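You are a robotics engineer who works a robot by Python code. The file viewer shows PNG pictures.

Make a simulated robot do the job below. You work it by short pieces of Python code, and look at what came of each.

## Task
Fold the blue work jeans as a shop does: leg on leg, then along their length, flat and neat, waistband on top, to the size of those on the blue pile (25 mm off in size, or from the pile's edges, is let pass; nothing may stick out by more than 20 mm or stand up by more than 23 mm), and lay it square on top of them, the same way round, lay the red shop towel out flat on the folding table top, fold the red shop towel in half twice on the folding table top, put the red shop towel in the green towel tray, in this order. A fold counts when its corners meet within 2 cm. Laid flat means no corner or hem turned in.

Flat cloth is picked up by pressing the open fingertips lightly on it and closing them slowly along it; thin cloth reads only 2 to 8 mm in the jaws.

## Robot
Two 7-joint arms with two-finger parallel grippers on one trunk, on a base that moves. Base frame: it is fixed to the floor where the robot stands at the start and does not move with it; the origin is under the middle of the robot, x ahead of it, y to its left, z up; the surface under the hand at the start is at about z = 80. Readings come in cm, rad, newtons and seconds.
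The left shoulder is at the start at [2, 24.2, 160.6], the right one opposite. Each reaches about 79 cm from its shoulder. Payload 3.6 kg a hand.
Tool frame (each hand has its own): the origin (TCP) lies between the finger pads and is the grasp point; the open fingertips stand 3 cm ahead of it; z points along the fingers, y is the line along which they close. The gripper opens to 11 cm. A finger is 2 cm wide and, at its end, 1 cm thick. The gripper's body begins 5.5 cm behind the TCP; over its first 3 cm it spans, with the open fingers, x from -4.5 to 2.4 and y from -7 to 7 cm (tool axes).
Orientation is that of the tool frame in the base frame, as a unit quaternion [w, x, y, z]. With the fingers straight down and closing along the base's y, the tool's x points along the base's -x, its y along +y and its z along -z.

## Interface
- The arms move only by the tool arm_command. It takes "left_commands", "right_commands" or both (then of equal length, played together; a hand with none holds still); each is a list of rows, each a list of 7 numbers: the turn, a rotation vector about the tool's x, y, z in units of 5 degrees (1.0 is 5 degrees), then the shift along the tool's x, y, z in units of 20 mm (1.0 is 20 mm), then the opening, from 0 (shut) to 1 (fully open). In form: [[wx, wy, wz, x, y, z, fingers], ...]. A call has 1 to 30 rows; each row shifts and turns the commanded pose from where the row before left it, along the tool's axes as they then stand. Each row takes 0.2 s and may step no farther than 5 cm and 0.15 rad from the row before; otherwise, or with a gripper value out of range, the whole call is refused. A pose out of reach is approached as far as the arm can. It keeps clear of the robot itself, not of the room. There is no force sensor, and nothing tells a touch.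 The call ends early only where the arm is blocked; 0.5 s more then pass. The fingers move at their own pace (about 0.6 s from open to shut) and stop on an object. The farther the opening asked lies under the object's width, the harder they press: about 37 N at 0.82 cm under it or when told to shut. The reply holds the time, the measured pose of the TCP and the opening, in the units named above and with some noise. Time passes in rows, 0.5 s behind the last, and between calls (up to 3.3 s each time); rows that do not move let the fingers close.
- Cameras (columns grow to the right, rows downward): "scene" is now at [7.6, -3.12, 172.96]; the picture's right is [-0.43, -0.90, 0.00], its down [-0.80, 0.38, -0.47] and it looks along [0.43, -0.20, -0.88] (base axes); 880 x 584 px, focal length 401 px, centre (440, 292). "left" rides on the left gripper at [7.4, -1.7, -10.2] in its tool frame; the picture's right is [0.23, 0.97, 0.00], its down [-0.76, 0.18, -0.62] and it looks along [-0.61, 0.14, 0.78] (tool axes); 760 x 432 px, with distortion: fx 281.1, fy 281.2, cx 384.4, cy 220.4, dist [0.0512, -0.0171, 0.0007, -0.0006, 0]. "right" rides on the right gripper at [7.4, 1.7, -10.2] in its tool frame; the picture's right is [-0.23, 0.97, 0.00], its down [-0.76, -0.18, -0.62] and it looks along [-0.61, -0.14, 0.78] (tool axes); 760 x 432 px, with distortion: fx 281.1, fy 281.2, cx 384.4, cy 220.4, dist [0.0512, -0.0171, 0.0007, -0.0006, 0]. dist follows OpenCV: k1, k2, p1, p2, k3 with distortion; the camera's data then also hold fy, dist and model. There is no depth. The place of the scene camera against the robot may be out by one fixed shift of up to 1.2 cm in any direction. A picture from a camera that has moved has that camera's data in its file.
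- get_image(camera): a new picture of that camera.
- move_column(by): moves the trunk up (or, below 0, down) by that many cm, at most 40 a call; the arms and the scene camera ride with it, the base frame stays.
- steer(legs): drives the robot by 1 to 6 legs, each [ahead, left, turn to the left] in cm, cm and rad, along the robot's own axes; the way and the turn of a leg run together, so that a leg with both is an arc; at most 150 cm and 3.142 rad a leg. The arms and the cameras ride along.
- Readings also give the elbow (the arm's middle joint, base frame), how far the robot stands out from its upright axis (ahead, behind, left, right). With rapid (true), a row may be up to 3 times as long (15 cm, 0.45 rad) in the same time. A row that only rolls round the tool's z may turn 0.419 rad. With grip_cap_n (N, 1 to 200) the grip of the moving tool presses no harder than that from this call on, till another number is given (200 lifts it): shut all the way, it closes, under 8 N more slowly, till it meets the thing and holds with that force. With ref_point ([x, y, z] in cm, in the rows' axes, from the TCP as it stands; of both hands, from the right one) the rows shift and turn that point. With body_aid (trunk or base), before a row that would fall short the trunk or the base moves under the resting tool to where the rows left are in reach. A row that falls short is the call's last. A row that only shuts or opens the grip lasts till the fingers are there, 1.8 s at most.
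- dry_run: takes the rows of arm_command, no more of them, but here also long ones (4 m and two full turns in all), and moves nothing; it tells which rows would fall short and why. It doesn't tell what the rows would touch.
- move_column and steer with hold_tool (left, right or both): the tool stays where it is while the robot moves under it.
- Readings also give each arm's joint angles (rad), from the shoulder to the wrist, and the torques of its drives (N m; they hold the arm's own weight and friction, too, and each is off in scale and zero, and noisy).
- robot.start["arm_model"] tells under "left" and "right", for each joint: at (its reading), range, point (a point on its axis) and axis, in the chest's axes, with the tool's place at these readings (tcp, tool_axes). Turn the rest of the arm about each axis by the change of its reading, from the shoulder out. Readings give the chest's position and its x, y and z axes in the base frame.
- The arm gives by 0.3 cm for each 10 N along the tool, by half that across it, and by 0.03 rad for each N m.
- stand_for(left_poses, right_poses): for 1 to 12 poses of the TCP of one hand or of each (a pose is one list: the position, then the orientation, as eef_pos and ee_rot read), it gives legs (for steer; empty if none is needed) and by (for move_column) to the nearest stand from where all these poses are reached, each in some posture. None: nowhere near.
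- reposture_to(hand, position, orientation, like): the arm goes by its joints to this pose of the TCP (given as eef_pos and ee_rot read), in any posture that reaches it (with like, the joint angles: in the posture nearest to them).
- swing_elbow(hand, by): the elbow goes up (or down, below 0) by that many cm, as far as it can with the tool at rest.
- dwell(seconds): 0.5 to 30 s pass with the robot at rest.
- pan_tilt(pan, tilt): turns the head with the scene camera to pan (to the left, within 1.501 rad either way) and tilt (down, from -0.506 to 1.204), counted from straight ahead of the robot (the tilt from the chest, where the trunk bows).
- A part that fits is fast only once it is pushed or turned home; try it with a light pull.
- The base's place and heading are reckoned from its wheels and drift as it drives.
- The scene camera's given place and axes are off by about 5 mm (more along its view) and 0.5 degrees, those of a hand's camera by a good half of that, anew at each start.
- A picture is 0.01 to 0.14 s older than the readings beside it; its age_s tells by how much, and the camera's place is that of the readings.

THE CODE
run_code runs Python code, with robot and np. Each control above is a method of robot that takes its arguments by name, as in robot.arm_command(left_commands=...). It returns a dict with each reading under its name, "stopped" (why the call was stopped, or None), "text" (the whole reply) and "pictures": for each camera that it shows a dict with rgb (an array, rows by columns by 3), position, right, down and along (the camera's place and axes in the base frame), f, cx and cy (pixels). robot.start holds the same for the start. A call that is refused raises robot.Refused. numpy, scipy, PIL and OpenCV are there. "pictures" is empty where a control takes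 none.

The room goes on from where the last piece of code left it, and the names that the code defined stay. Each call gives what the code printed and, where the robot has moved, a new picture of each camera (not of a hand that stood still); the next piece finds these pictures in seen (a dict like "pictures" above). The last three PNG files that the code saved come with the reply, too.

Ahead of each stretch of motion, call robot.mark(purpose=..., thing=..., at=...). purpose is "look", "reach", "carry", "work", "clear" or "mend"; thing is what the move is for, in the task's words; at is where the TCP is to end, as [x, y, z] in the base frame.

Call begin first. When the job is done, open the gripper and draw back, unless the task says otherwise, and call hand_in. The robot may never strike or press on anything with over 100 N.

Request:
begin()

```text
The code runs in /workdir/runs/start0.
time: 0.0
left_eef_pos: [41.18, -1.58, 116.53]
left_ee_rot: [0.0, 0.0, 1.0, 0.0]
left_gripper_width: 11.0
left_joint angles: [0.504, -0.187, -0.677, 1.182, 0.885, -2.08, 1.407]
left_joint torques: [12.76, -6.56, 0.85, 5.66, 0.03, -0.07, -0.13]
left_elbow: [18.46, 16.47, 135.31]
right_eef_pos: [31.57, -26.58, 116.34]
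right_ee_rot: [0.0, 0.0, 1.0, 0.0]
right_gripper_width: 11.0
right_joint angles: [-0.058, 0.101, -0.003, 1.936, 1.012, -2.395, 0.948]
right_joint torques: [5.55, 1.63, 0.09, 6.88, -0.06, 0.27, 0.06]
right_elbow: [3.26, -27.25, 129.13]
trunk travel left (down, up): [-71.9, 4.4]
robot x, y, heading: [-0.32, -0.0, 0.001]
stands out: [46.2, 27.0, 30.4, 33.5]
chest position: [0.08, 0.01, 160.46]
chest axes: [[1.0, 0.0, -0.0009], [0.0, 1.0, 0.0001], [0.0009, -0.0001, 1.0]]
head pan, tilt: [-0.443, 1.077]
at 0 s; pictures: scene, right, left
```

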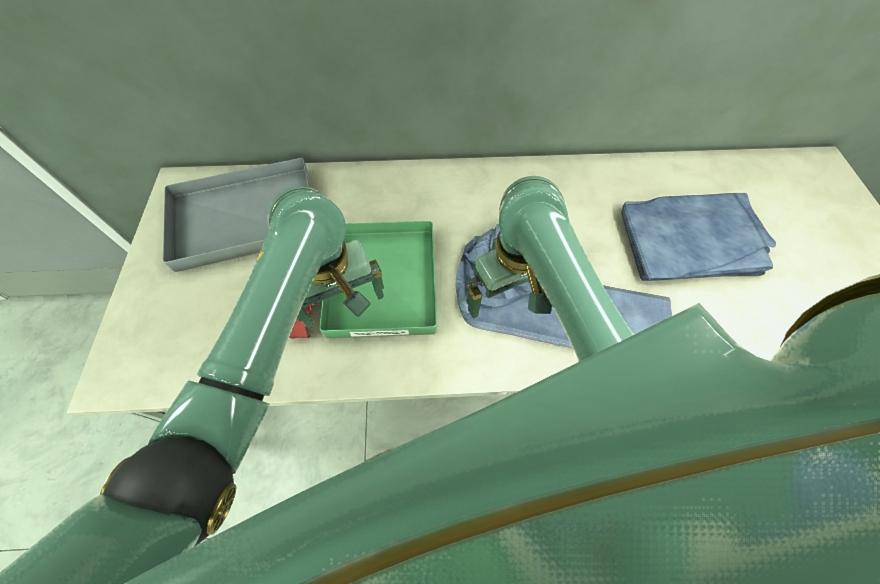

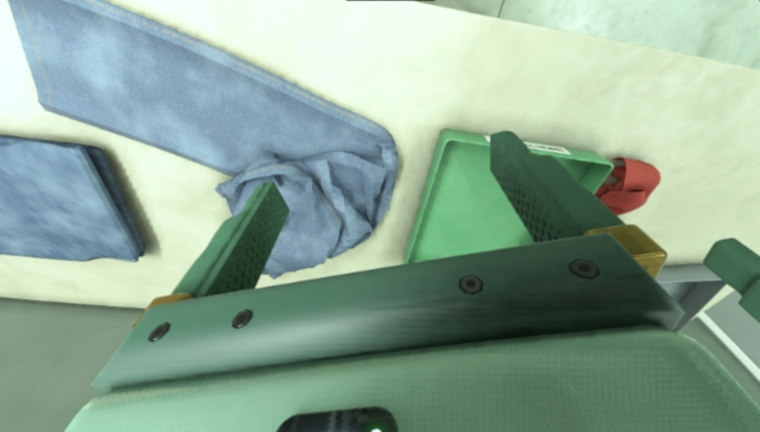

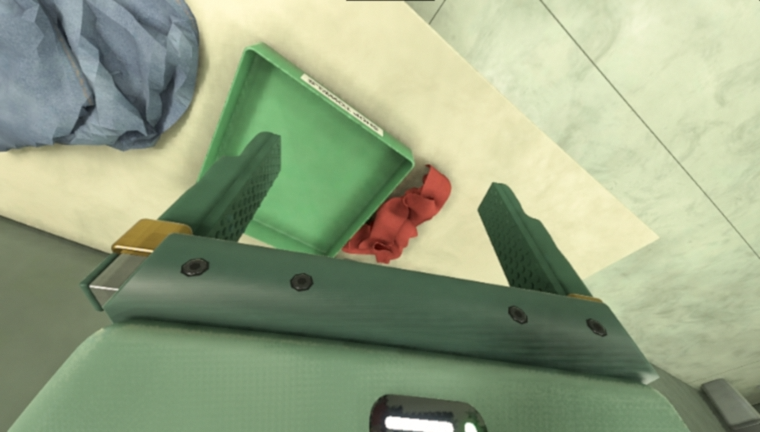

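```python
import numpy as np, cv2
from PIL import Image
print(robot.start.keys())
for k,v in robot.start.items():
    if k!='pictures': print(k, v)
for c,p in robot.start['pictures'].items():
    print(c, {k:(v if k!='rgb' else v.shape) for k,v in p.items()})
print([m for m in dir(robot) if not m.startswith('_')])
```

```text
dict_keys(['stopped', 'text', 'time', 'left_eef_pos', 'left_ee_rot', 'left_gripper_width', 'left_joint angles', 'left_joint torques', 'left_elbow', 'right_eef_pos', 'right_ee_rot', 'right_gripper_width', 'right_joint angles', 'right_joint torques', 'right_elbow', 'trunk travel left (down, up)', 'robot x, y, heading', 'stands out', 'chest position', 'chest axes', 'head pan, tilt', 'pictures', 'arm_model'])
stopped None
text time: 0.0
left_eef_pos: [41.18, -1.58, 116.53]
left_ee_rot: [0.0, 0.0, 1.0, 0.0]
left_gripper_width: 11.0
left_joint angles: [0.504, -0.187, -0.677, 1.182, 0.885, -2.08, 1.407]
left_joint torques: [12.76, -6.56, 0.85, 5.66, 0.03, -0.07, -0.13]
left_elbow: [18.46, 16.47, 135.31]
right_eef_pos: [31.57, -26.58, 116.34]
right_ee_rot: [0.0, 0.0, 1.0, 0.0]
right_gripper_width: 11.0
right_joint angles: [-0.058, 0.101, -0.003, 1.936, 1.012, -2.395, 0.948]
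right_joint torques: [5.55, 1.63, 0.09, 6.88, -0.06, 0.27, 0.06]
right_elbow: [3.26, -27.25, 129.13]
trunk travel left (down, up): [-71.9, 4.4]
robot x, y, heading: [-0.32, -0.0, 0.001]
stands out: [46.2, 27.0, 30.4, 33.5]
chest position: [0.08, 0.01, 160.46]
chest axes: [[1.0, 0.0, -0.0009], [0.0, 1.0, 0.0001], [0.0009, -0.0001, 1.0]]
head pan, tilt: [-0.443, 1.077]
time 0.0
left_eef_pos [41.18, -1.58, 116.53]
left_ee_rot [0.0, 0.0, 1.0, 0.0]
left_gripper_width 11.0
left_joint angles [0.504, -0.187, -0.677, 1.182, 0.885, -2.08, 1.407]
left_joint torques [12.76, -6.56, 0.85, 5.66, 0.03, -0.07, -0.13]
left_elbow [18.46, 16.47, 135.31]
right_eef_pos [31.57, -26.58, 116.34]
right_ee_rot [0.0, 0.0, 1.0, 0.0]
right_gripper_width 11.0
right_joint angles [-0.058, 0.101, -0.003, 1.936, 1.012, -2.395, 0.948]
right_joint torques [5.55, 1.63, 0.09, 6.88, -0.06, 0.27, 0.06]
right_elbow [3.26, -27.25, 129.13]
trunk travel left (down, up) [-71.9, 4.4]
robot x, y, heading [-0.32, -0.0, 0.001]
stands out [46.2, 27.0, 30.4, 33.5]
chest position [0.08, 0.01, 160.46]
chest axes [[1.0, 0.0, -0.0009], [0.0, 1.0, 0.0001], [0.0009, -0.0001, 1.0]]
head pan, tilt [-0.443, 1.077]
arm_model {'left': {'at': [0.50405, -0.18658, -0.67754, 1.18194, 0.88401, -2.08078, 1.40656], 'range': [[-1.15192, 2.96706], [-0.40143, 2.56563], [-2.56563, 2.56563], [0.03491, 2.51327], [-2.86234, 2.86234], [-2.86234, 2.86234], [-3.00197, 3.00197]], 'point': [[1.95, 17.39, 0.02], [1.95, 24.19, 0.02], [6.4, 22.45, -8.03], [18.6, 16.6, -25.42], [26.18, 10.88, -27.2], [41.05, -1.66, -24.92], [41.06, -1.66, -30.42]], 'axis': [[0.0, -1.0, 0.0001], [0.8755, 0.0001, 0.4833], [-0.4749, 0.1855, 0.8603], [-0.6186, -0.7656, -0.1764], [-0.7592, 0.6403, -0.1164], [-0.8547, -0.1415, 0.4994], [-0.0009, -0.0001, 1.0]], 'slides': [False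, False, False, False, False, False, False], 'tcp': [41.07, -1.65, -43.92], 'tool_axes': [[-1.0, 0.0001, -0.0008], [0.0001, 1.0, 0.0001], [0.0009, 0.0001, -1.0]]}, 'right': {'at': [-0.05725, 0.10175, -0.00297, 1.9354, 1.01247, -2.39459, 0.94702], 'range': [[-1.15192, 2.96706], [-0.40143, 2.56563], [-2.56563, 2.56563], [0.03491, 2.51327], [-2.86234, 2.86234], [-2.86234, 2.86234], [-3.00197, 3.00197]], 'point': [[1.95, -17.35, 0.03], [1.95, -24.15, 0.03], [1.42, -25.1, -9.27], [3.1, -27.32, -31.13], [12.77, -27.23, -31.12], [31.43, -26.47, -25.23], [31.43, -26.47, -30.73]], 'axis': [[0.0, -1.0, 0.0001], [-0.9984, 0.0, 0.0569], [-0.0566, -0.1017, -0.9932], [0.0087, -0.9948, 0.1013], [0.9529, 0.039, 0.3008], [0.7033, -0.5059, -0.4995], [0.0009, -0.0002, -1.0]], 'slides': [False, False, False, False, False, False, False], 'tcp': [31.44, -26.47, -44.23], 'tool_axes': [[-1.0, 0.0, -0.0009], [0.0, 1.0, -0.0002], [0.0009, -0.0002, -1.0]]}}
scene {'position': array([  7.6 ,  -3.12, 172.96]), 'right': array([-0.429 , -0.9033,  0.    ]), 'down': array([-0.7951,  0.3776, -0.4745]), 'along': array([ 0.4286, -0.2036, -0.8803]), 'f': 401.1, 'cx': 440.0, 'cy': 292.0, 'age_s': 0.121, 'rgb': (584, 880, 3)}
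right {'position': array([ 24.22, -24.84, 126.59]), 'right': array([ 2.266e-01,  9.740e-01, -4.000e-04]), 'down': array([ 0.7615, -0.1769,  0.6236]), 'along': array([ 0.6073, -0.1417, -0.7818]), 'f': 281.1, 'cx': 384.4, 'cy': 220.4, 'fy': 281.2, 'dist': array([ 0.0512, -0.0171,  0.0007, -0.0006,  0.    ]), 'model': 'radial', 'age_s': 0.115, 'rgb': (432, 760, 3)}
left {'position': array([ 33.94,  -3.34, 126.85]), 'right': array([-2.262e-01,  9.741e-01,  1.000e-04]), 'down': array([0.7608, 0.1766, 0.6245]), 'along': array([ 0.6082,  0.1413, -0.781 ]), 'f': 281.1, 'cx': 384.4, 'cy': 220.4, 'fy': 281.2, 'dist': array([ 0.0512, -0.0171,  0.0007, -0.0006,  0.    ]), 'model': 'radial', 'age_s': 0.113, 'rgb': (432, 760, 3)}
['Refused', 'start']
at 0 s; pictures: none, as the robot has not moved
```

```python
from scipy.spatial.transform import Rotation as Rot
def ray(p,u,v):
    if 'dist' in p:
        K=np.array([[p['f'],0,p['cx']],[0,p['fy'],p['cy']],[0,0,1]])
        x,y=cv2.undistortPoints(np.array([[[u,v]]],float),K,np.array(p['dist'],float))[0,0]
    else:
        x=(u-p['cx'])/p['f']; y=(v-p['cy'])/p['f']
    return np.array(p['along'])+x*np.array(p['right'])+y*np.array(p['down'])
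def bp(p,u,v,z=80.):
    d=ray(p,u,v); o=np.array(p['position']); return o+d*(z-o[2])/d[2]
def proj(p,P):
    P=np.asarray(P,float); d=P-np.array(p['position'])
    Z=d@np.array(p['along']); x=d@np.array(p['right'])/Z; y=d@np.array(p['down'])/Z
    if 'dist' in p:
        k1,k2,p1,p2,k3=p['dist']; r2=x*x+y*y
        bad=r2>3.0
        s=1+k1*r2+k2*r2*r2+k3*r2**3
        xd=x*s+2*p1*x*y+p2*(r2+2*x*x); yd=y*s+p1*(r2+2*y*y)+2*p2*x*y
        u=p['f']*xd+p['cx']; v=p['fy']*yd+p['cy']
        u=np.where(bad|(Z<=0),-1e4,u)
    else:
        u=p['f']*x+p['cx']; v=p['f']*y+p['cy']; u=np.where(Z<=0,-1e4,u)
    return np.stack([u,v],-1)
def tri(obs):
    A=np.zeros((3,3)); b=np.zeros(3)
    for p,u,v in obs:
        d=ray(p,u,v); d/=np.linalg.norm(d); M=np.eye(3)-np.outer(d,d); A+=M; b+=M@np.array(p['position'])
    X=np.linalg.solve(A,b)
    return X,[np.round(proj(p,X)-[u,v],1) for p,u,v in obs]
S0=robot.start['pictures']
def zoom(p,u0,v0,u1,v1,k,name):
    im=Image.fromarray(p['rgb']).crop((u0,v0,u1,v1)).resize(((u1-u0)*k,(v1-v0)*k),Image.LANCZOS); im.save(name)
s=S0['scene']
for n,(u,v) in dict(nl=(68,413),fl=(160,168),fr=(836,146),n2=(520,391)).items(): print(n,bp(s,u,v))
print(tri([(S0['scene'],68,413),(S0['left'],659,238)]))
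zoom(s,420,150,820,400,3,'a.png')
zoom(S0['right'],0,0,440,300,3,'b.png')
```

```text
nl [60.88289158 64.82825066 80.        ]
fl [131.00646831  36.1925235   80.        ]
fr [  46.28660598 -165.08940927   80.        ]
n2 [ 21.28072944 -30.20086671  80.        ]
(array([61.86656646, 65.7017257 , 78.95738643]), [array([-0.5, -1.3]), array([ 0.6, -1.5])])
at 0 s; pictures: a.png, b.png
```

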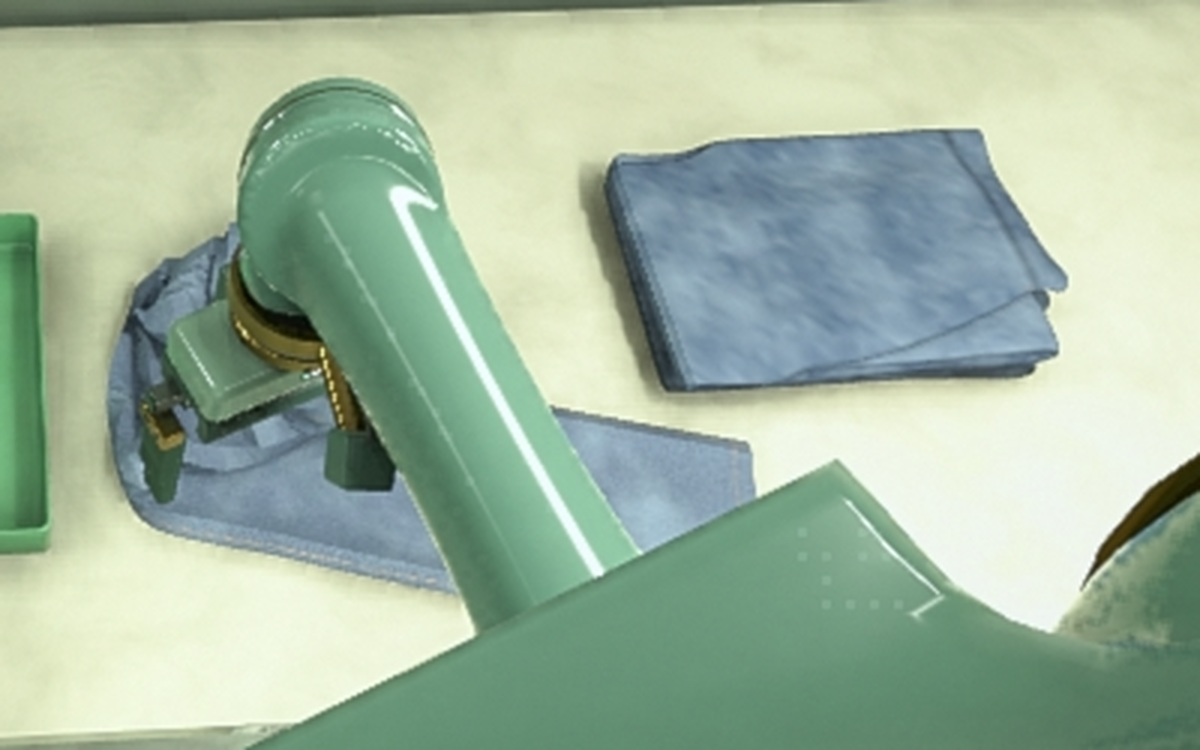

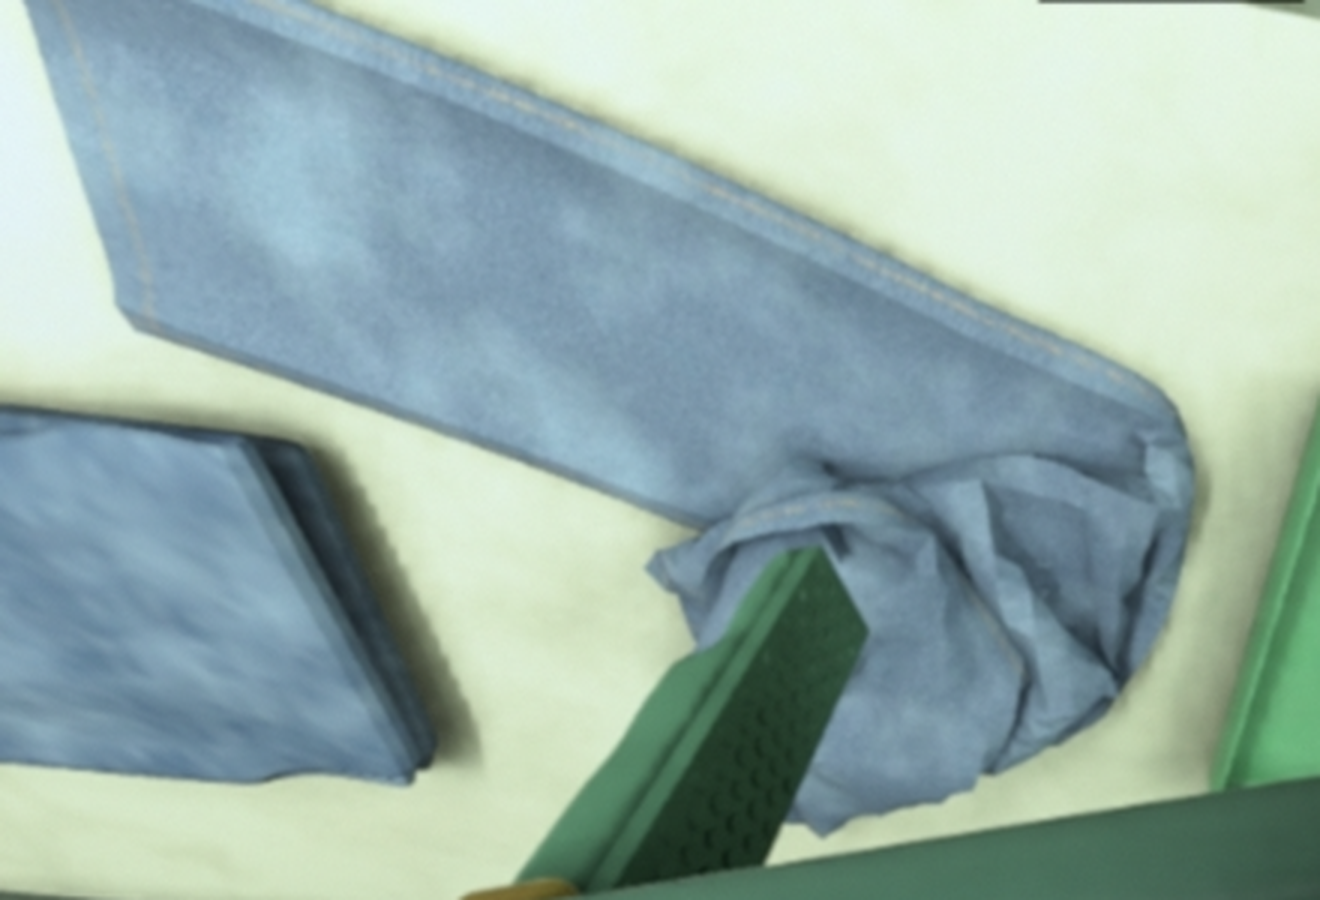

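```python
TH=np.radians(-22.7)
EA=np.array([np.cos(TH),np.sin(TH),0]); EB=np.array([-np.sin(TH),np.cos(TH),0]); EZ=np.array([0,0,1.])
RT=np.stack([EA,EB,EZ],1)
def W(a,b=None,z=None):
    if b is None: return RT@np.asarray(a,float)
    return RT@np.array([a,b,z],float)
def T(P): return RT.T@np.asarray(P,float)
def bpt(p,u,v,z=80.): return np.round(T(bp(p,u,v,z)),1)
def ortho(p,a0,a1,b0,b1,z=80.,k=6,name=None,grid=10,pts=None):
    # image: up = +a, left = +b
    aa=a1-(np.arange(int((a1-a0)*k))+.5)/k; bb=b1-(np.arange(int((b1-b0)*k))+.5)/k
    A,B=np.meshgrid(aa,bb,indexing='ij')
    P=A[...,None]*EA+B[...,None]*EB+z*EZ
    uv=proj(p,P).astype(np.float32)
    im=cv2.remap(p['rgb'],uv[...,0],uv[...,1],cv2.INTER_CUBIC)
    raw=im.copy()
    if grid:
        ov=im.copy()
        for a in range(int(np.ceil(a0/grid)*grid),int(a1)+1,grid):
            y=int((a1-a)*k); cv2.line(ov,(0,y),(im.shape[1],y),(255,255,0),1); cv2.putText(im,str(a),(2,y-2),0,0.45,(255,0,0),1);cv2.putText(ov,str(a),(2,y-2),0,0.45,(255,0,0),1)
        for b in range(int(np.ceil(b0/grid)*grid),int(b1)+1,grid):
            x=int((b1-b)*k); cv2.line(ov,(x,0),(x,im.shape[0]),(255,255,0),1); cv2.putText(im,str(b),(x+2,12),0,0.45,(255,0,0),1);cv2.putText(ov,str(b),(x+2,12),0,0.45,(255,0,0),1)
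        im=cv2.addWeighted(im,0.7,ov,0.3,0)
    if pts is not None:
        for q in pts: cv2.circle(im,(int((b1-q[1])*k),int((a1-q[0])*k)),4,(255,0,255),1)
    if name: Image.fromarray(im).save(name)
    return raw
ortho(S0['scene'],20,115,-140,90,name='a.png')
ortho(S0['right'],20,115,-140,90,name='b.png')
ortho(S0['left'],20,115,-140,90,name='c.png');
```

```text
at 0 s; pictures: a.png, b.png, c.png
```

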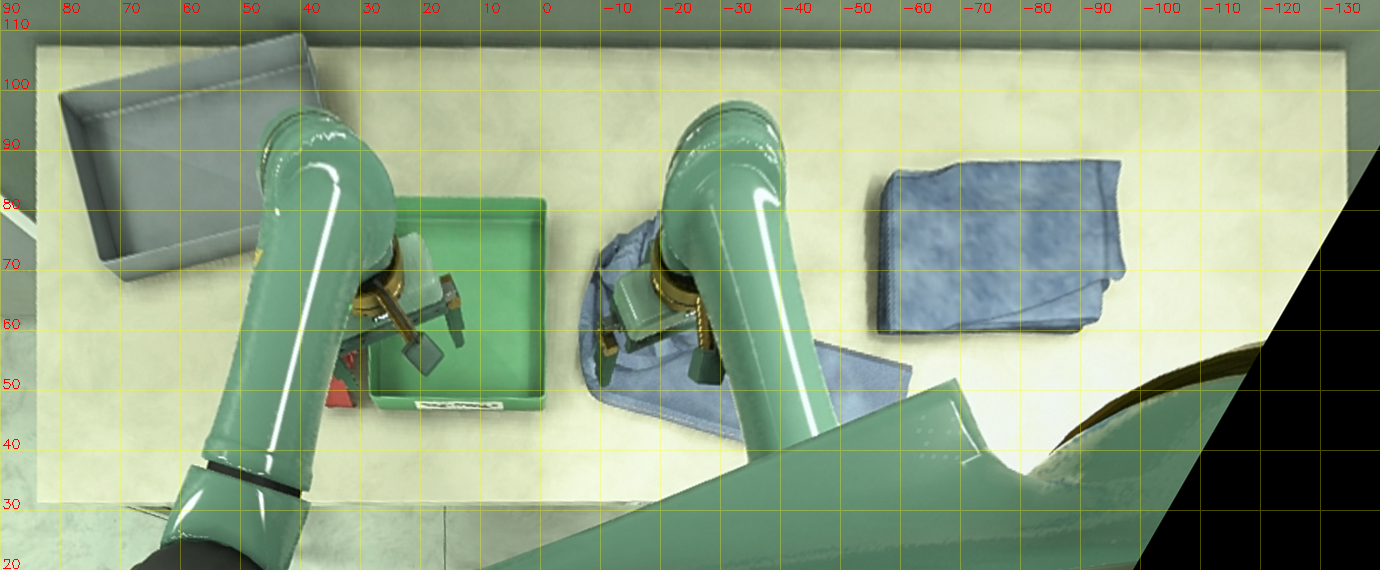

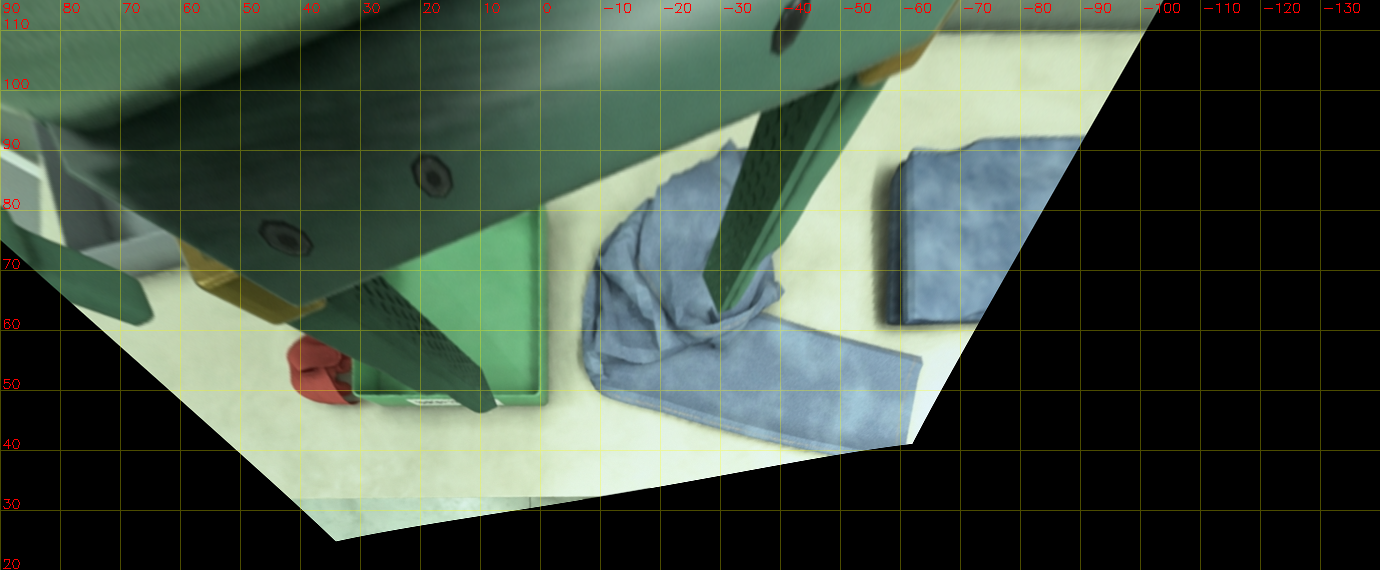

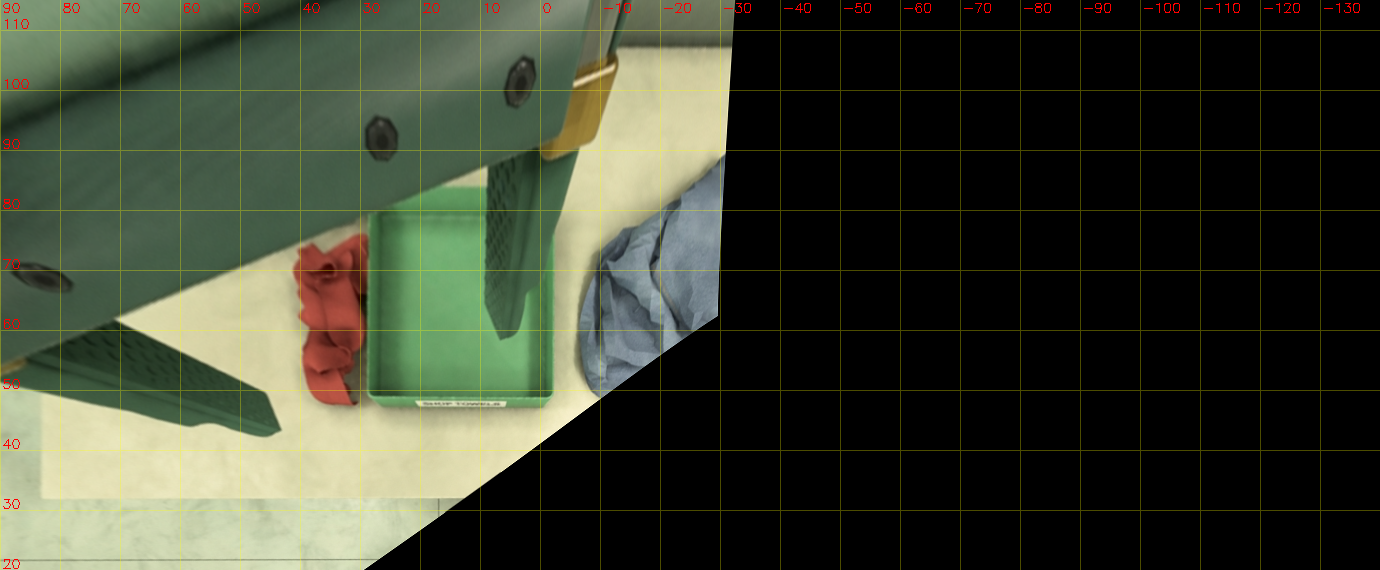

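```python
from scipy.spatial.transform import Slerp
ST=dict(robot.start)
def upd(r):
    for k,v in r.items():
        if k!='pictures': ST[k]=v
    return r
def q2R(q): return Rot.from_quat([q[1],q[2],q[3],q[0]]).as_matrix()
def R2q(R):
    q=Rot.from_matrix(R).as_quat(); return [q[3],q[0],q[1],q[2]]
R0=np.diag([-1.,1,-1])
def rz(d): return Rot.from_euler('z',d,degrees=True).as_matrix()
def ry(d): return Rot.from_euler('y',d,degrees=True).as_matrix()
def rx(d): return Rot.from_euler('x',d,degrees=True).as_matrix()
def ori(yaw=0,pitch=0,roll=0):
    # table frame; pitch>0: fingers lean forward (away from camera side); yaw about z
    return rz(yaw)@ry(-pitch)@rx(roll)@R0
def pose7(p,R): return list(map(float,W(p)))+list(map(float,R2q(RT@R)))
def cur(h): return T(ST[h+'_eef_pos']), RT.T@q2R(ST[h+'_ee_rot'])
print(cur('left'),cur('right'))
for a in (40,60,75,85):
    r=robot.stand_for(left_poses=[pose7([a,20,83],ori())],right_poses=[pose7([a,-25,83],ori())])
    print(a,r['text'])
```

```text
(array([ 38.59985007,  14.43400064, 116.53      ]), array([[-0.92253809, -0.38590604,  0.        ],
       [-0.38590604,  0.92253809,  0.        ],
       [ 0.        ,  0.        , -1.        ]])) (array([ 39.38191009, -12.33800866, 116.34      ]), array([[-0.92253809, -0.38590604,  0.        ],
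       [-0.38590604,  0.92253809,  0.        ],
       [ 0.        ,  0.        , -1.        ]]))
40 legs: []
by: -40.0
60 legs: [[15.0, 0.0, 0.0]]
by: -50.0
75 legs: [[22.5, -7.5, 0.0], [0.0, 0.0, -0.262]]
by: -40.0
85 legs: None
by: None
at 0 s; pictures: scene
```

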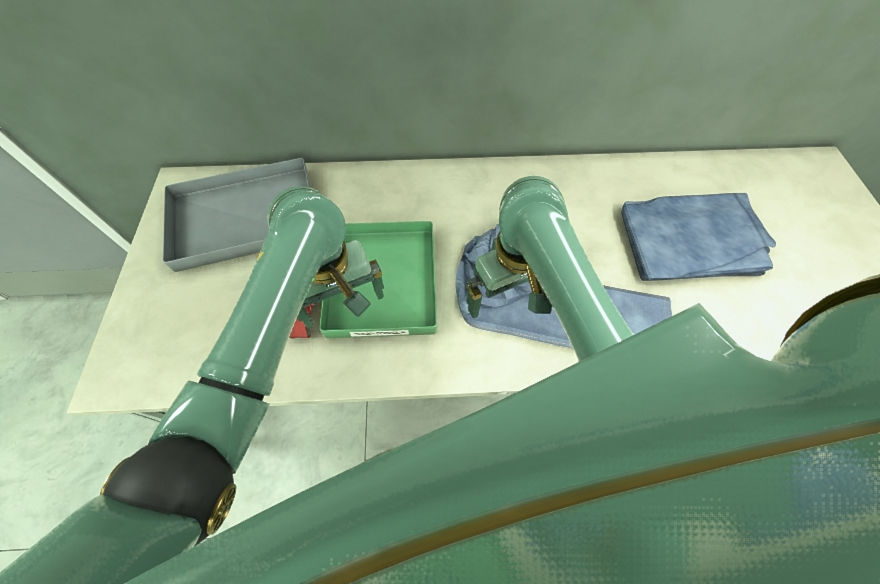

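```python
zoom(S0['scene'],40,370,560,520,3,'a.png')
AM=robot.start['arm_model']
def fk_all(h,q):
    m=AM[h]; R=np.eye(3); t=np.zeros(3); pts=[]; axs=[]
    for i in range(7):
        p=np.array(m['point'][i]); ax=np.array(m['axis'][i]); ax=ax/np.linalg.norm(ax)
        pts.append(R@p+t); axs.append(R@ax)
        Ri=Rot.from_rotvec(ax*(q[i]-m['at'][i])).as_matrix()
        t=t+R@(p-Ri@p); R=R@Ri
    return R@np.array(m['tcp'])+t, R@np.array(m['tool_axes']).T, np.array(pts), np.array(axs)
for h in ('left','right'):
    p,R,pts,axs=fk_all(h,np.zeros(7)); print(h,p.round(1),R.round(2),pts.round(1),axs.round(2),sep='\n')
```

```text
left
[  2.   24.2 -79. ]
[[-1. -0.  0.]
 [-0.  1. -0.]
 [-0. -0. -1.]]
[[  2.   17.4   0. ]
 [  2.   24.2   0. ]
 [  2.   24.2  -9.3]
 [  4.9  24.2 -31.2]
 [  2.   24.2 -40.4]
 [  2.   24.2 -60. ]
 [  2.   24.2 -65.5]]
[[ 0.   -1.    0.  ]
 [ 1.    0.    0.  ]
 [-0.    0.    1.  ]
 [ 0.   -1.    0.  ]
 [-0.    0.    1.  ]
 [-0.   -0.87  0.5 ]
 [-0.    0.    1.  ]]
right
[  2.  -24.2 -79. ]
[[-1. -0.  0.]
 [-0.  1. -0.]
 [-0. -0. -1.]]
[[  2.  -17.4   0. ]
 [  2.  -24.1   0. ]
 [  2.  -24.1  -9.3]
 [  4.9 -24.2 -31.2]
 [  2.  -24.2 -40.4]
 [  2.  -24.2 -60. ]
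 [  2.  -24.2 -65.5]]
[[ 0.   -1.    0.  ]
 [-1.   -0.   -0.  ]
 [ 0.   -0.   -1.  ]
 [-0.   -1.    0.  ]
 [ 0.   -0.   -1.  ]
 [ 0.   -0.87 -0.5 ]
 [ 0.   -0.   -1.  ]]
at 0 s; pictures: a.png
```

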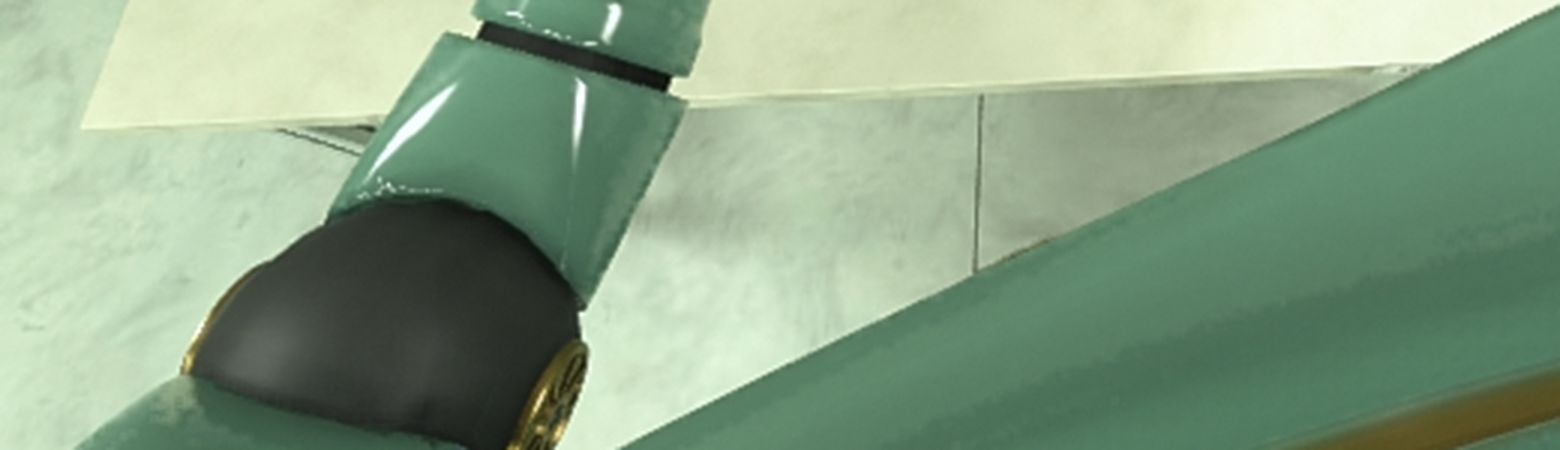

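```python
def base():
    x,y,h=ST['robot x, y, heading']; p=T([x,y,0]); return p[0],p[1],np.degrees(h-TH)
def leg_to(a,b,hd=0):
    x,y,h=ST['robot x, y, heading']; d=W(a,b,0)[:2]-np.array([x,y]); th=TH+np.radians(hd)-h
    c,s=np.cos(h),np.sin(h); d=np.array([c*d[0]+s*d[1],-s*d[0]+c*d[1]])
    if abs(th)>1e-4:
        V=np.array([[np.sin(th),-(1-np.cos(th))],[1-np.cos(th),np.sin(th)]])/th; d=np.linalg.solve(V,d)
    return [float(d[0]),float(d[1]),float(th)]
def drive(a,b,hd=0,**kw):
    r=upd(robot.steer(legs=[leg_to(a,b,hd)],**kw)); print('base',np.round(base(),1),r['stopped']); return r
def mark(purpose,thing,p): robot.mark(purpose=purpose,thing=thing,at=[float(x) for x in np.round(W(p),1)])
OPEN={'left':1.0,'right':1.0}
def ang(Ra,Rb): return np.linalg.norm(Rot.from_matrix(Ra.T@Rb).as_rotvec())
def plan(L=None,R=None,step=4.0,astep=0.13,n=None):
    # L,R: lists of waypoints (p,R,open) in table frame (None keeps); same length if both
    seq={'left':L,'right':R}; seq={h:s for h,s in seq.items() if s is not None}
    last={h:(*cur(h),OPEN[h]) for h in seq}; out={h:[last[h]] for h in seq}
    K=len(next(iter(seq.values())))
    for i in range(K):
        tg={}
        st=step[i] if isinstance(step,(list,tuple)) else step
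        N=1
        for h in seq:
            w=seq[h][i]; w=w if w is not None else (None,None,None)
            tg[h]=(np.array(w[0],float) if w[0] is not None else last[h][0], w[1] if w[1] is not None else last[h][1], w[2] if w[2] is not None else last[h][2])
            N=max(N,int(np.ceil(np.linalg.norm(tg[h][0]-last[h][0])/st-1e-6)),int(np.ceil(ang(last[h][1],tg[h][1])/astep-1e-6)))
        if n is not None and n[i]: N=max(N,n[i])
        for h in seq:
            rv=Rot.from_matrix(last[h][1].T@tg[h][1]).as_rotvec()
            for j in range(1,N+1):
                t=j/N
                out[h].append((last[h][0]*(1-t)+tg[h][0]*t,last[h][1]@Rot.from_rotvec(rv*t).as_matrix(),last[h][2]*(1-t)+tg[h][2]*t))
            last[h]=tg[h]
    return out
def torows(ps):
    rows=[]
    for (p0,Ra,_),(p1,Rb,o) in zip(ps[:-1],ps[1:]):
        rows.append([float(x) for x in list(np.degrees(Rot.from_matrix(Ra.T@Rb).as_rotvec())/5)+list(Ra.T@(p1-p0)/2)+[min(1,max(0,o))]])
    return rows
def dry(out):
    kw={}
    for h,ps in out.items():
        k=int(np.ceil((len(ps)-1)/30)); idx=list(range(0,len(ps)-1,k))+[len(ps)-1]
        kw[h+'_commands']=torows([ps[i] for i in idx])
    r=robot.dry_run(**kw); print(r['text']); return r
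def status():
    for h in ('left','right'):
        p,R=cur(h); print(h,p.round(1),'z',R[:,2].round(2),'y',R[:,1].round(2),'w',ST[h+'_gripper_width'],'q',np.round(ST[h+'_joint angles'],2),'elb',T(ST[h+'_elbow']).round(0))
    print('base',np.round(base(),1),'chest',T(ST['chest position']).round(1),'t',ST['time'])
def run(out,**kw):
    rows={h:torows(ps) for h,ps in out.items()}; N=len(next(iter(rows.values())))
    nch=int(np.ceil(N/30)); cuts=[int(round(i*N/nch)) for i in range(nch+1)]
    for i0,i1 in zip(cuts[:-1],cuts[1:]):
        r=upd(robot.arm_command(**{h+'_commands':rows[h][i0:i1] for h in rows},**kw))
        for h in rows: OPEN[h]=rows[h][i1-1][6]
        err=max(np.linalg.norm(cur(h)[0]-out[h][i1][0]) for h in rows)
        if r['stopped'] or err>2.0:
            print('STOP',r['stopped'],'err',round(err,1)); print(r['text']); status(); raise RuntimeError('move fell short')
    for h in rows: print(h,'err',(cur(h)[0]-out[h][-1][0]).round(2),round(np.degrees(ang(cur(h)[1],out[h][-1][1])),1),'w',ST[h+'_gripper_width'],'rows',N)
    return r
def go(L=None,R=None,step=4.0,astep=0.13,n=None,**kw): return run(plan(L,R,step,astep,n),**kw)
def pic(c):
    r=robot.get_image(camera=c); return r['pictures'][c]
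mark('reach','blue work jeans',[40,-25,116])
drive(2,-25,0)
status()
o=plan(L=[([44,3,118],ori(-15),1)],R=[([44,-55,118],ori(15),1)])
dry(o)
```

```text
base [  2.5 -24.3  -0.4] None
left [ 43.4 -26.4 116.4] z [ 0.  0. -1.] y [0. 1. 0.] w 11.0 q [ 0.55 -0.14 -0.77  1.18  0.98 -2.06  1.46] elb [ 22.  -7. 136.]
right [ 33.5 -51.  116.4] z [ 0.  0. -1.] y [0. 1. 0.] w 11.0 q [-0.06  0.1  -0.    1.94  1.01 -2.4   0.95] elb [  5. -52. 129.]
base [  2.5 -24.3  -0.4] chest [  2.3 -24.6 160.5] t 3.5
every row is in reach
at 3 s; pictures: scene, right, left
```

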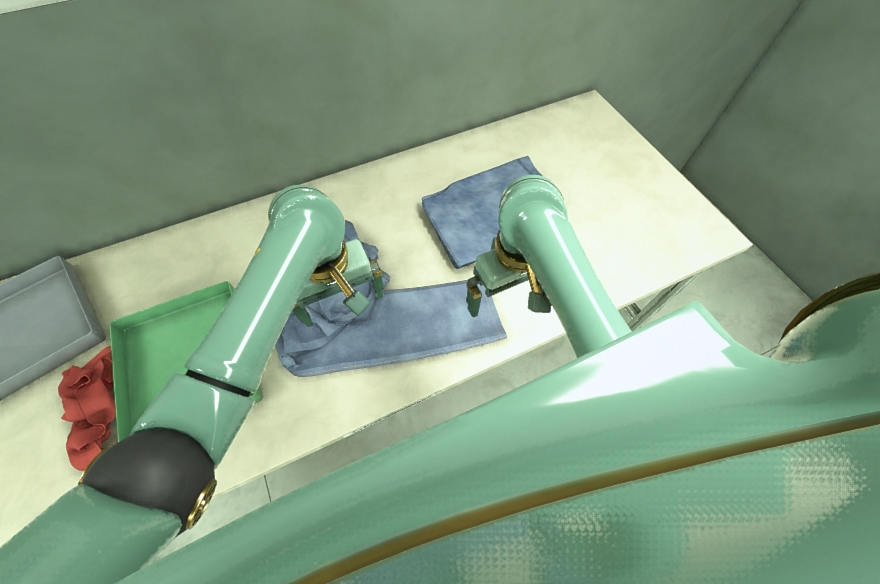

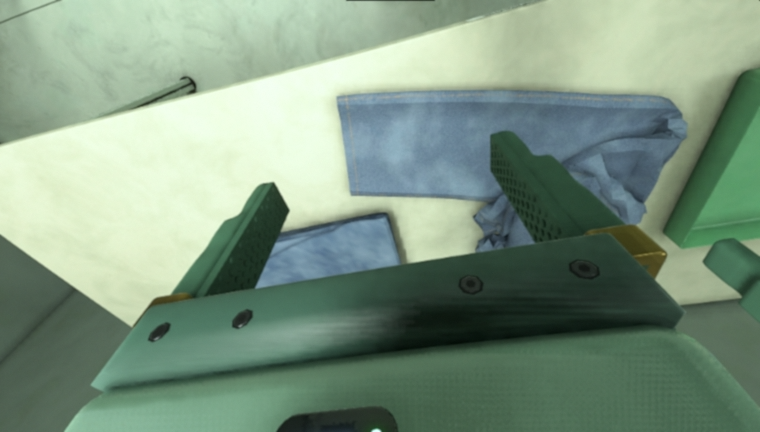

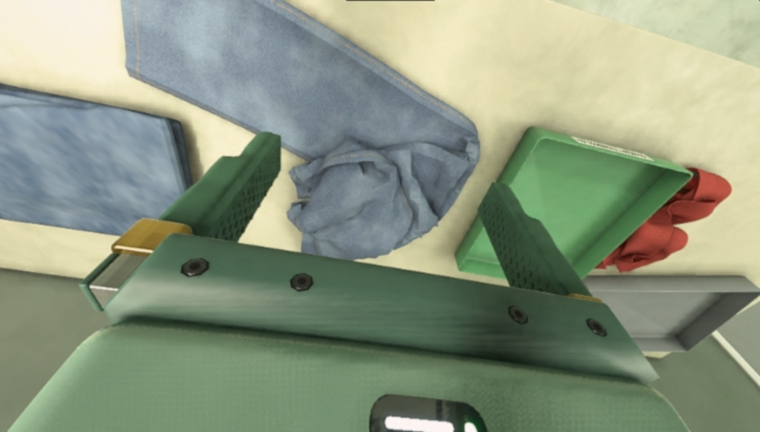

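```python
S1=dict(seen)
zoom(S1['left'],270,100,500,280,6,'a.png')
zoom(S1['right'],320,70,700,260,4,'b.png')
zoom(S0['left'],0,0,220,170,6,'c.png')
```

```text
at 3 s; pictures: a.png, b.png, c.png
```

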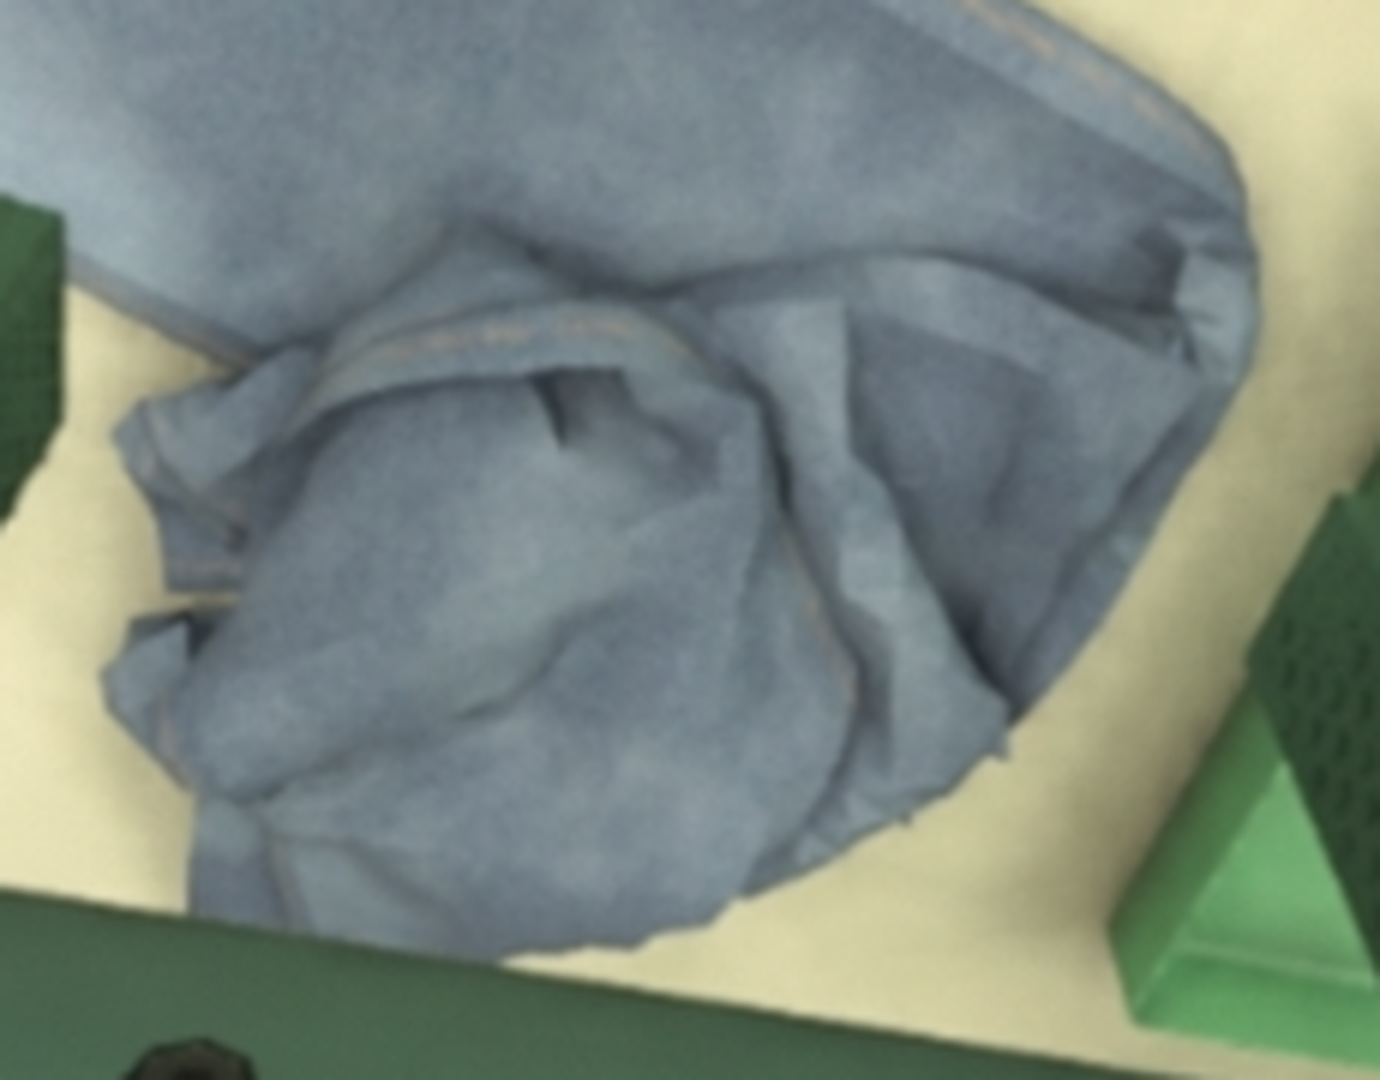

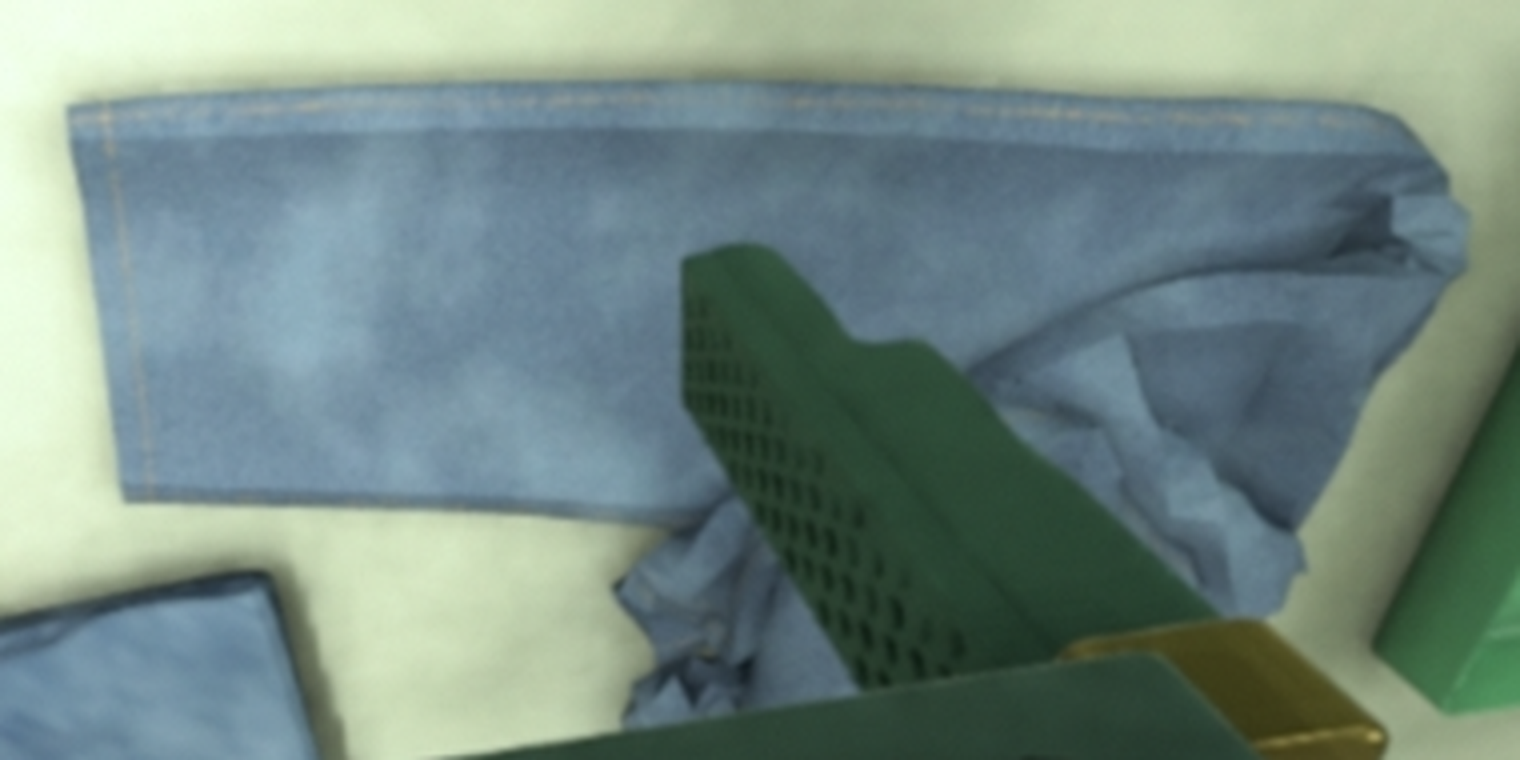

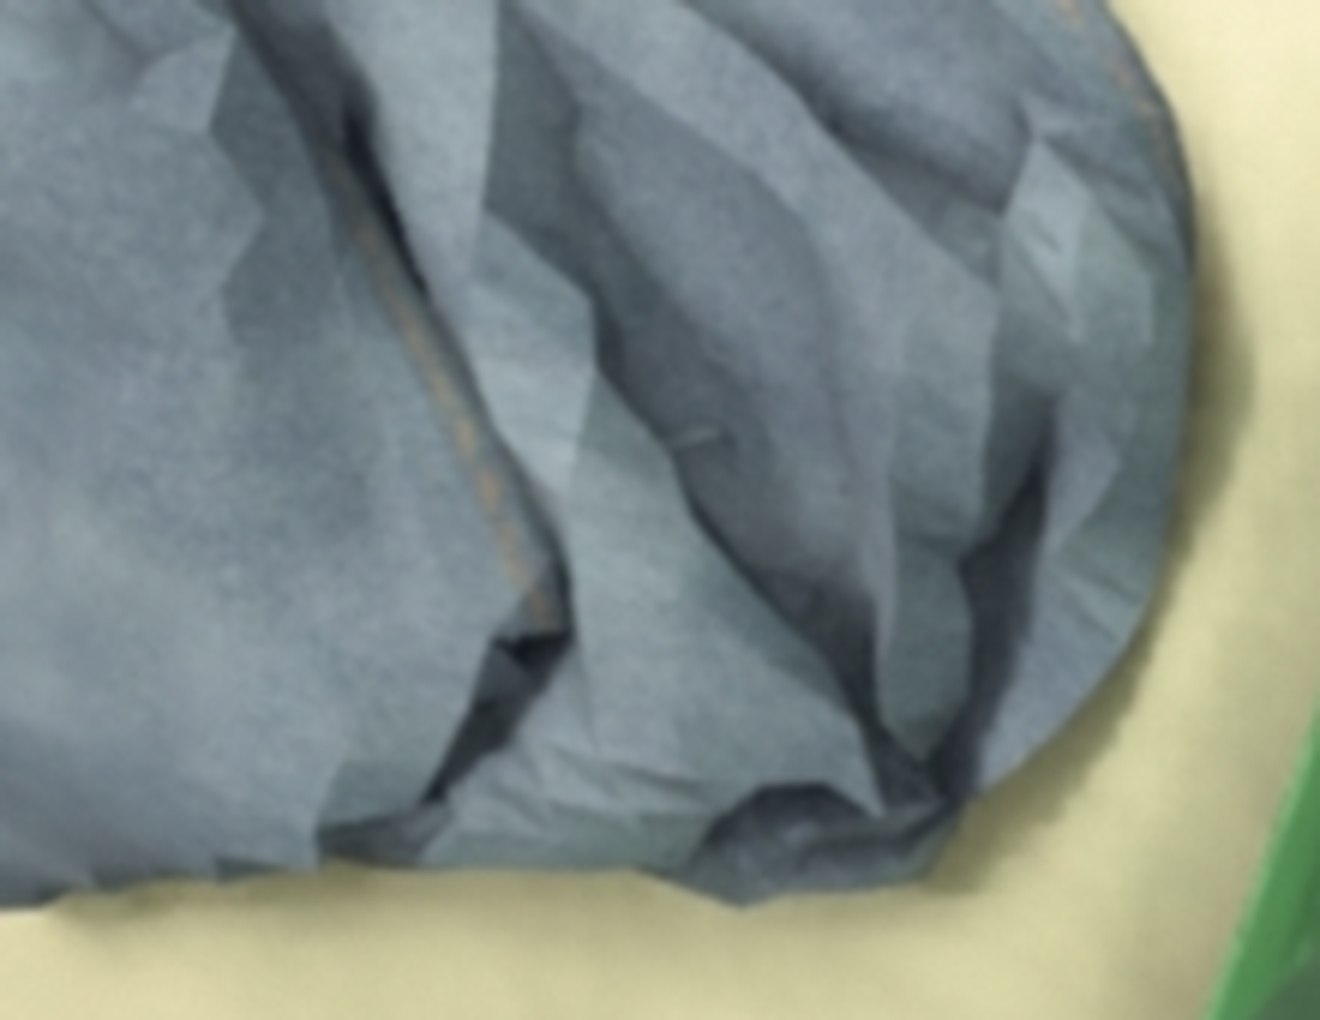

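```python
for a in (60,70,75,80,85,90):
    r=robot.stand_for(left_poses=[pose7([a,0,83],ori())],right_poses=[pose7([a,-48,83],ori())])
    print(a,r['text'].replace('\n',' '))
print(ST['stands out'])
r=robot.stand_for(left_poses=[pose7([40,100,123],ori())]); print(r['text'])
r=robot.stand_for(left_poses=[pose7([-60,0,123],ori())]); print(r['text'])
```

```text
60 legs: [] by: -50.0
70 legs: [[15.0, 0.0, 0.0]] by: -50.0
75 legs: [[15.0, 0.0, 0.0]] by: -50.0
80 legs: [[22.5, 0.0, 0.0]] by: -40.0
85 legs: [[22.5, 0.0, 0.0]] by: -40.0
90 legs: None by: None
[46.3, 30.6, 30.1, 33.6]
legs: [[15.0, 60.0, 0.0]]
by: -10.0
legs: [[-22.5, 0.0, 0.0]]
by: 0.0
at 3 s; pictures: scene
```

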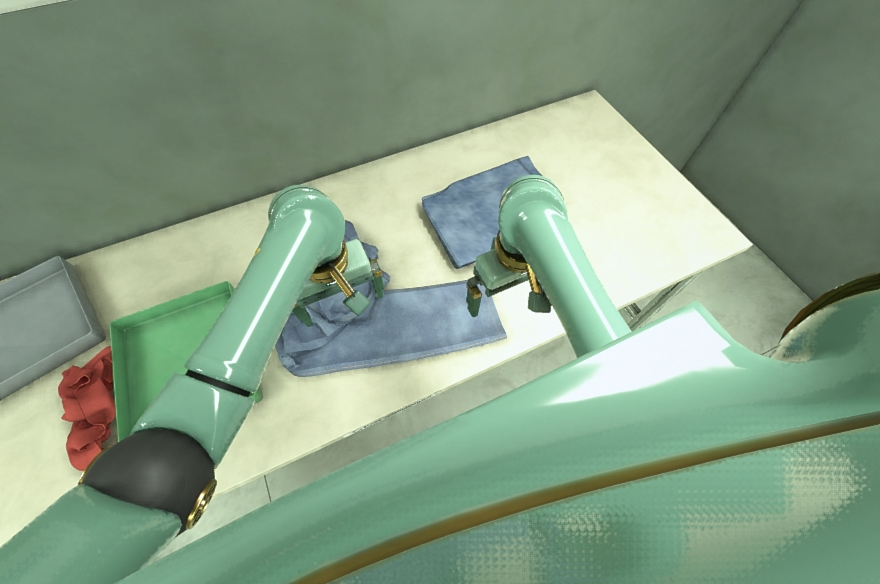

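```python
mark('reach','blue work jeans',[52,-4,106])
o=plan(L=[([51,-4,138],ori(-45,15),1)],R=[([51,-48,138],ori(45,15),1)])
r=dry(o)
if 'every row' in r['text']:
    run(o); status()
    r=upd(robot.move_column(by=-32)); print(r['stopped']); 
    r=upd(robot.pan_tilt(pan=0,tilt=0.95)); status(); print(ST['chest axes'],ST['stands out'])
```

```text
every row is in reach
left err [-0.03 -0.02  0.19] 0.3 w 11.0 rows 9
right err [ 0.21 -0.15 -0.28] 0.3 w 11.0 rows 9
left [ 51.   -4.  138.2] z [ 0.18 -0.19 -0.96] y [ 0.71  0.71 -0.  ] w 11.0 q [ 0.77  0.46 -0.48  1.73  1.83 -2.46  0.82] elb [ 26.  12. 142.]
right [ 51.2 -48.1 137.7] z [ 0.18  0.18 -0.97] y [-0.71  0.71  0.  ] w 11.0 q [ 0.75  0.48 -0.41  1.7   1.83 -2.49  0.74] elb [ 25. -62. 141.]
base [  2.5 -24.3  -0.4] chest [  2.3 -24.4 160.4] t 5.8
None
left [ 51.   -3.7 106.1] z [ 0.18 -0.19 -0.97] y [ 0.71  0.71 -0.  ] w 11.0 q [ 1.16  0.82 -1.06  1.86  1.85 -1.86  0.73] elb [ 29.  21. 119.]
right [ 51.2 -47.9 105.8] z [ 0.18  0.18 -0.97] y [-0.71  0.71  0.  ] w 11.0 q [ 1.12  0.85 -1.    1.83  1.86 -1.87  0.66] elb [ 27. -71. 118.]
base [  2.5 -24.3  -0.4] chest [  5.1 -24.5 128.5] t 11.6
[[0.9182, -0.389, -0.0744], [0.3901, 0.9208, 0.0], [0.0685, -0.029, 0.9972]] [54.8, 30.6, 52.8, 53.7]
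at 12 s; pictures: scene, right, left
```

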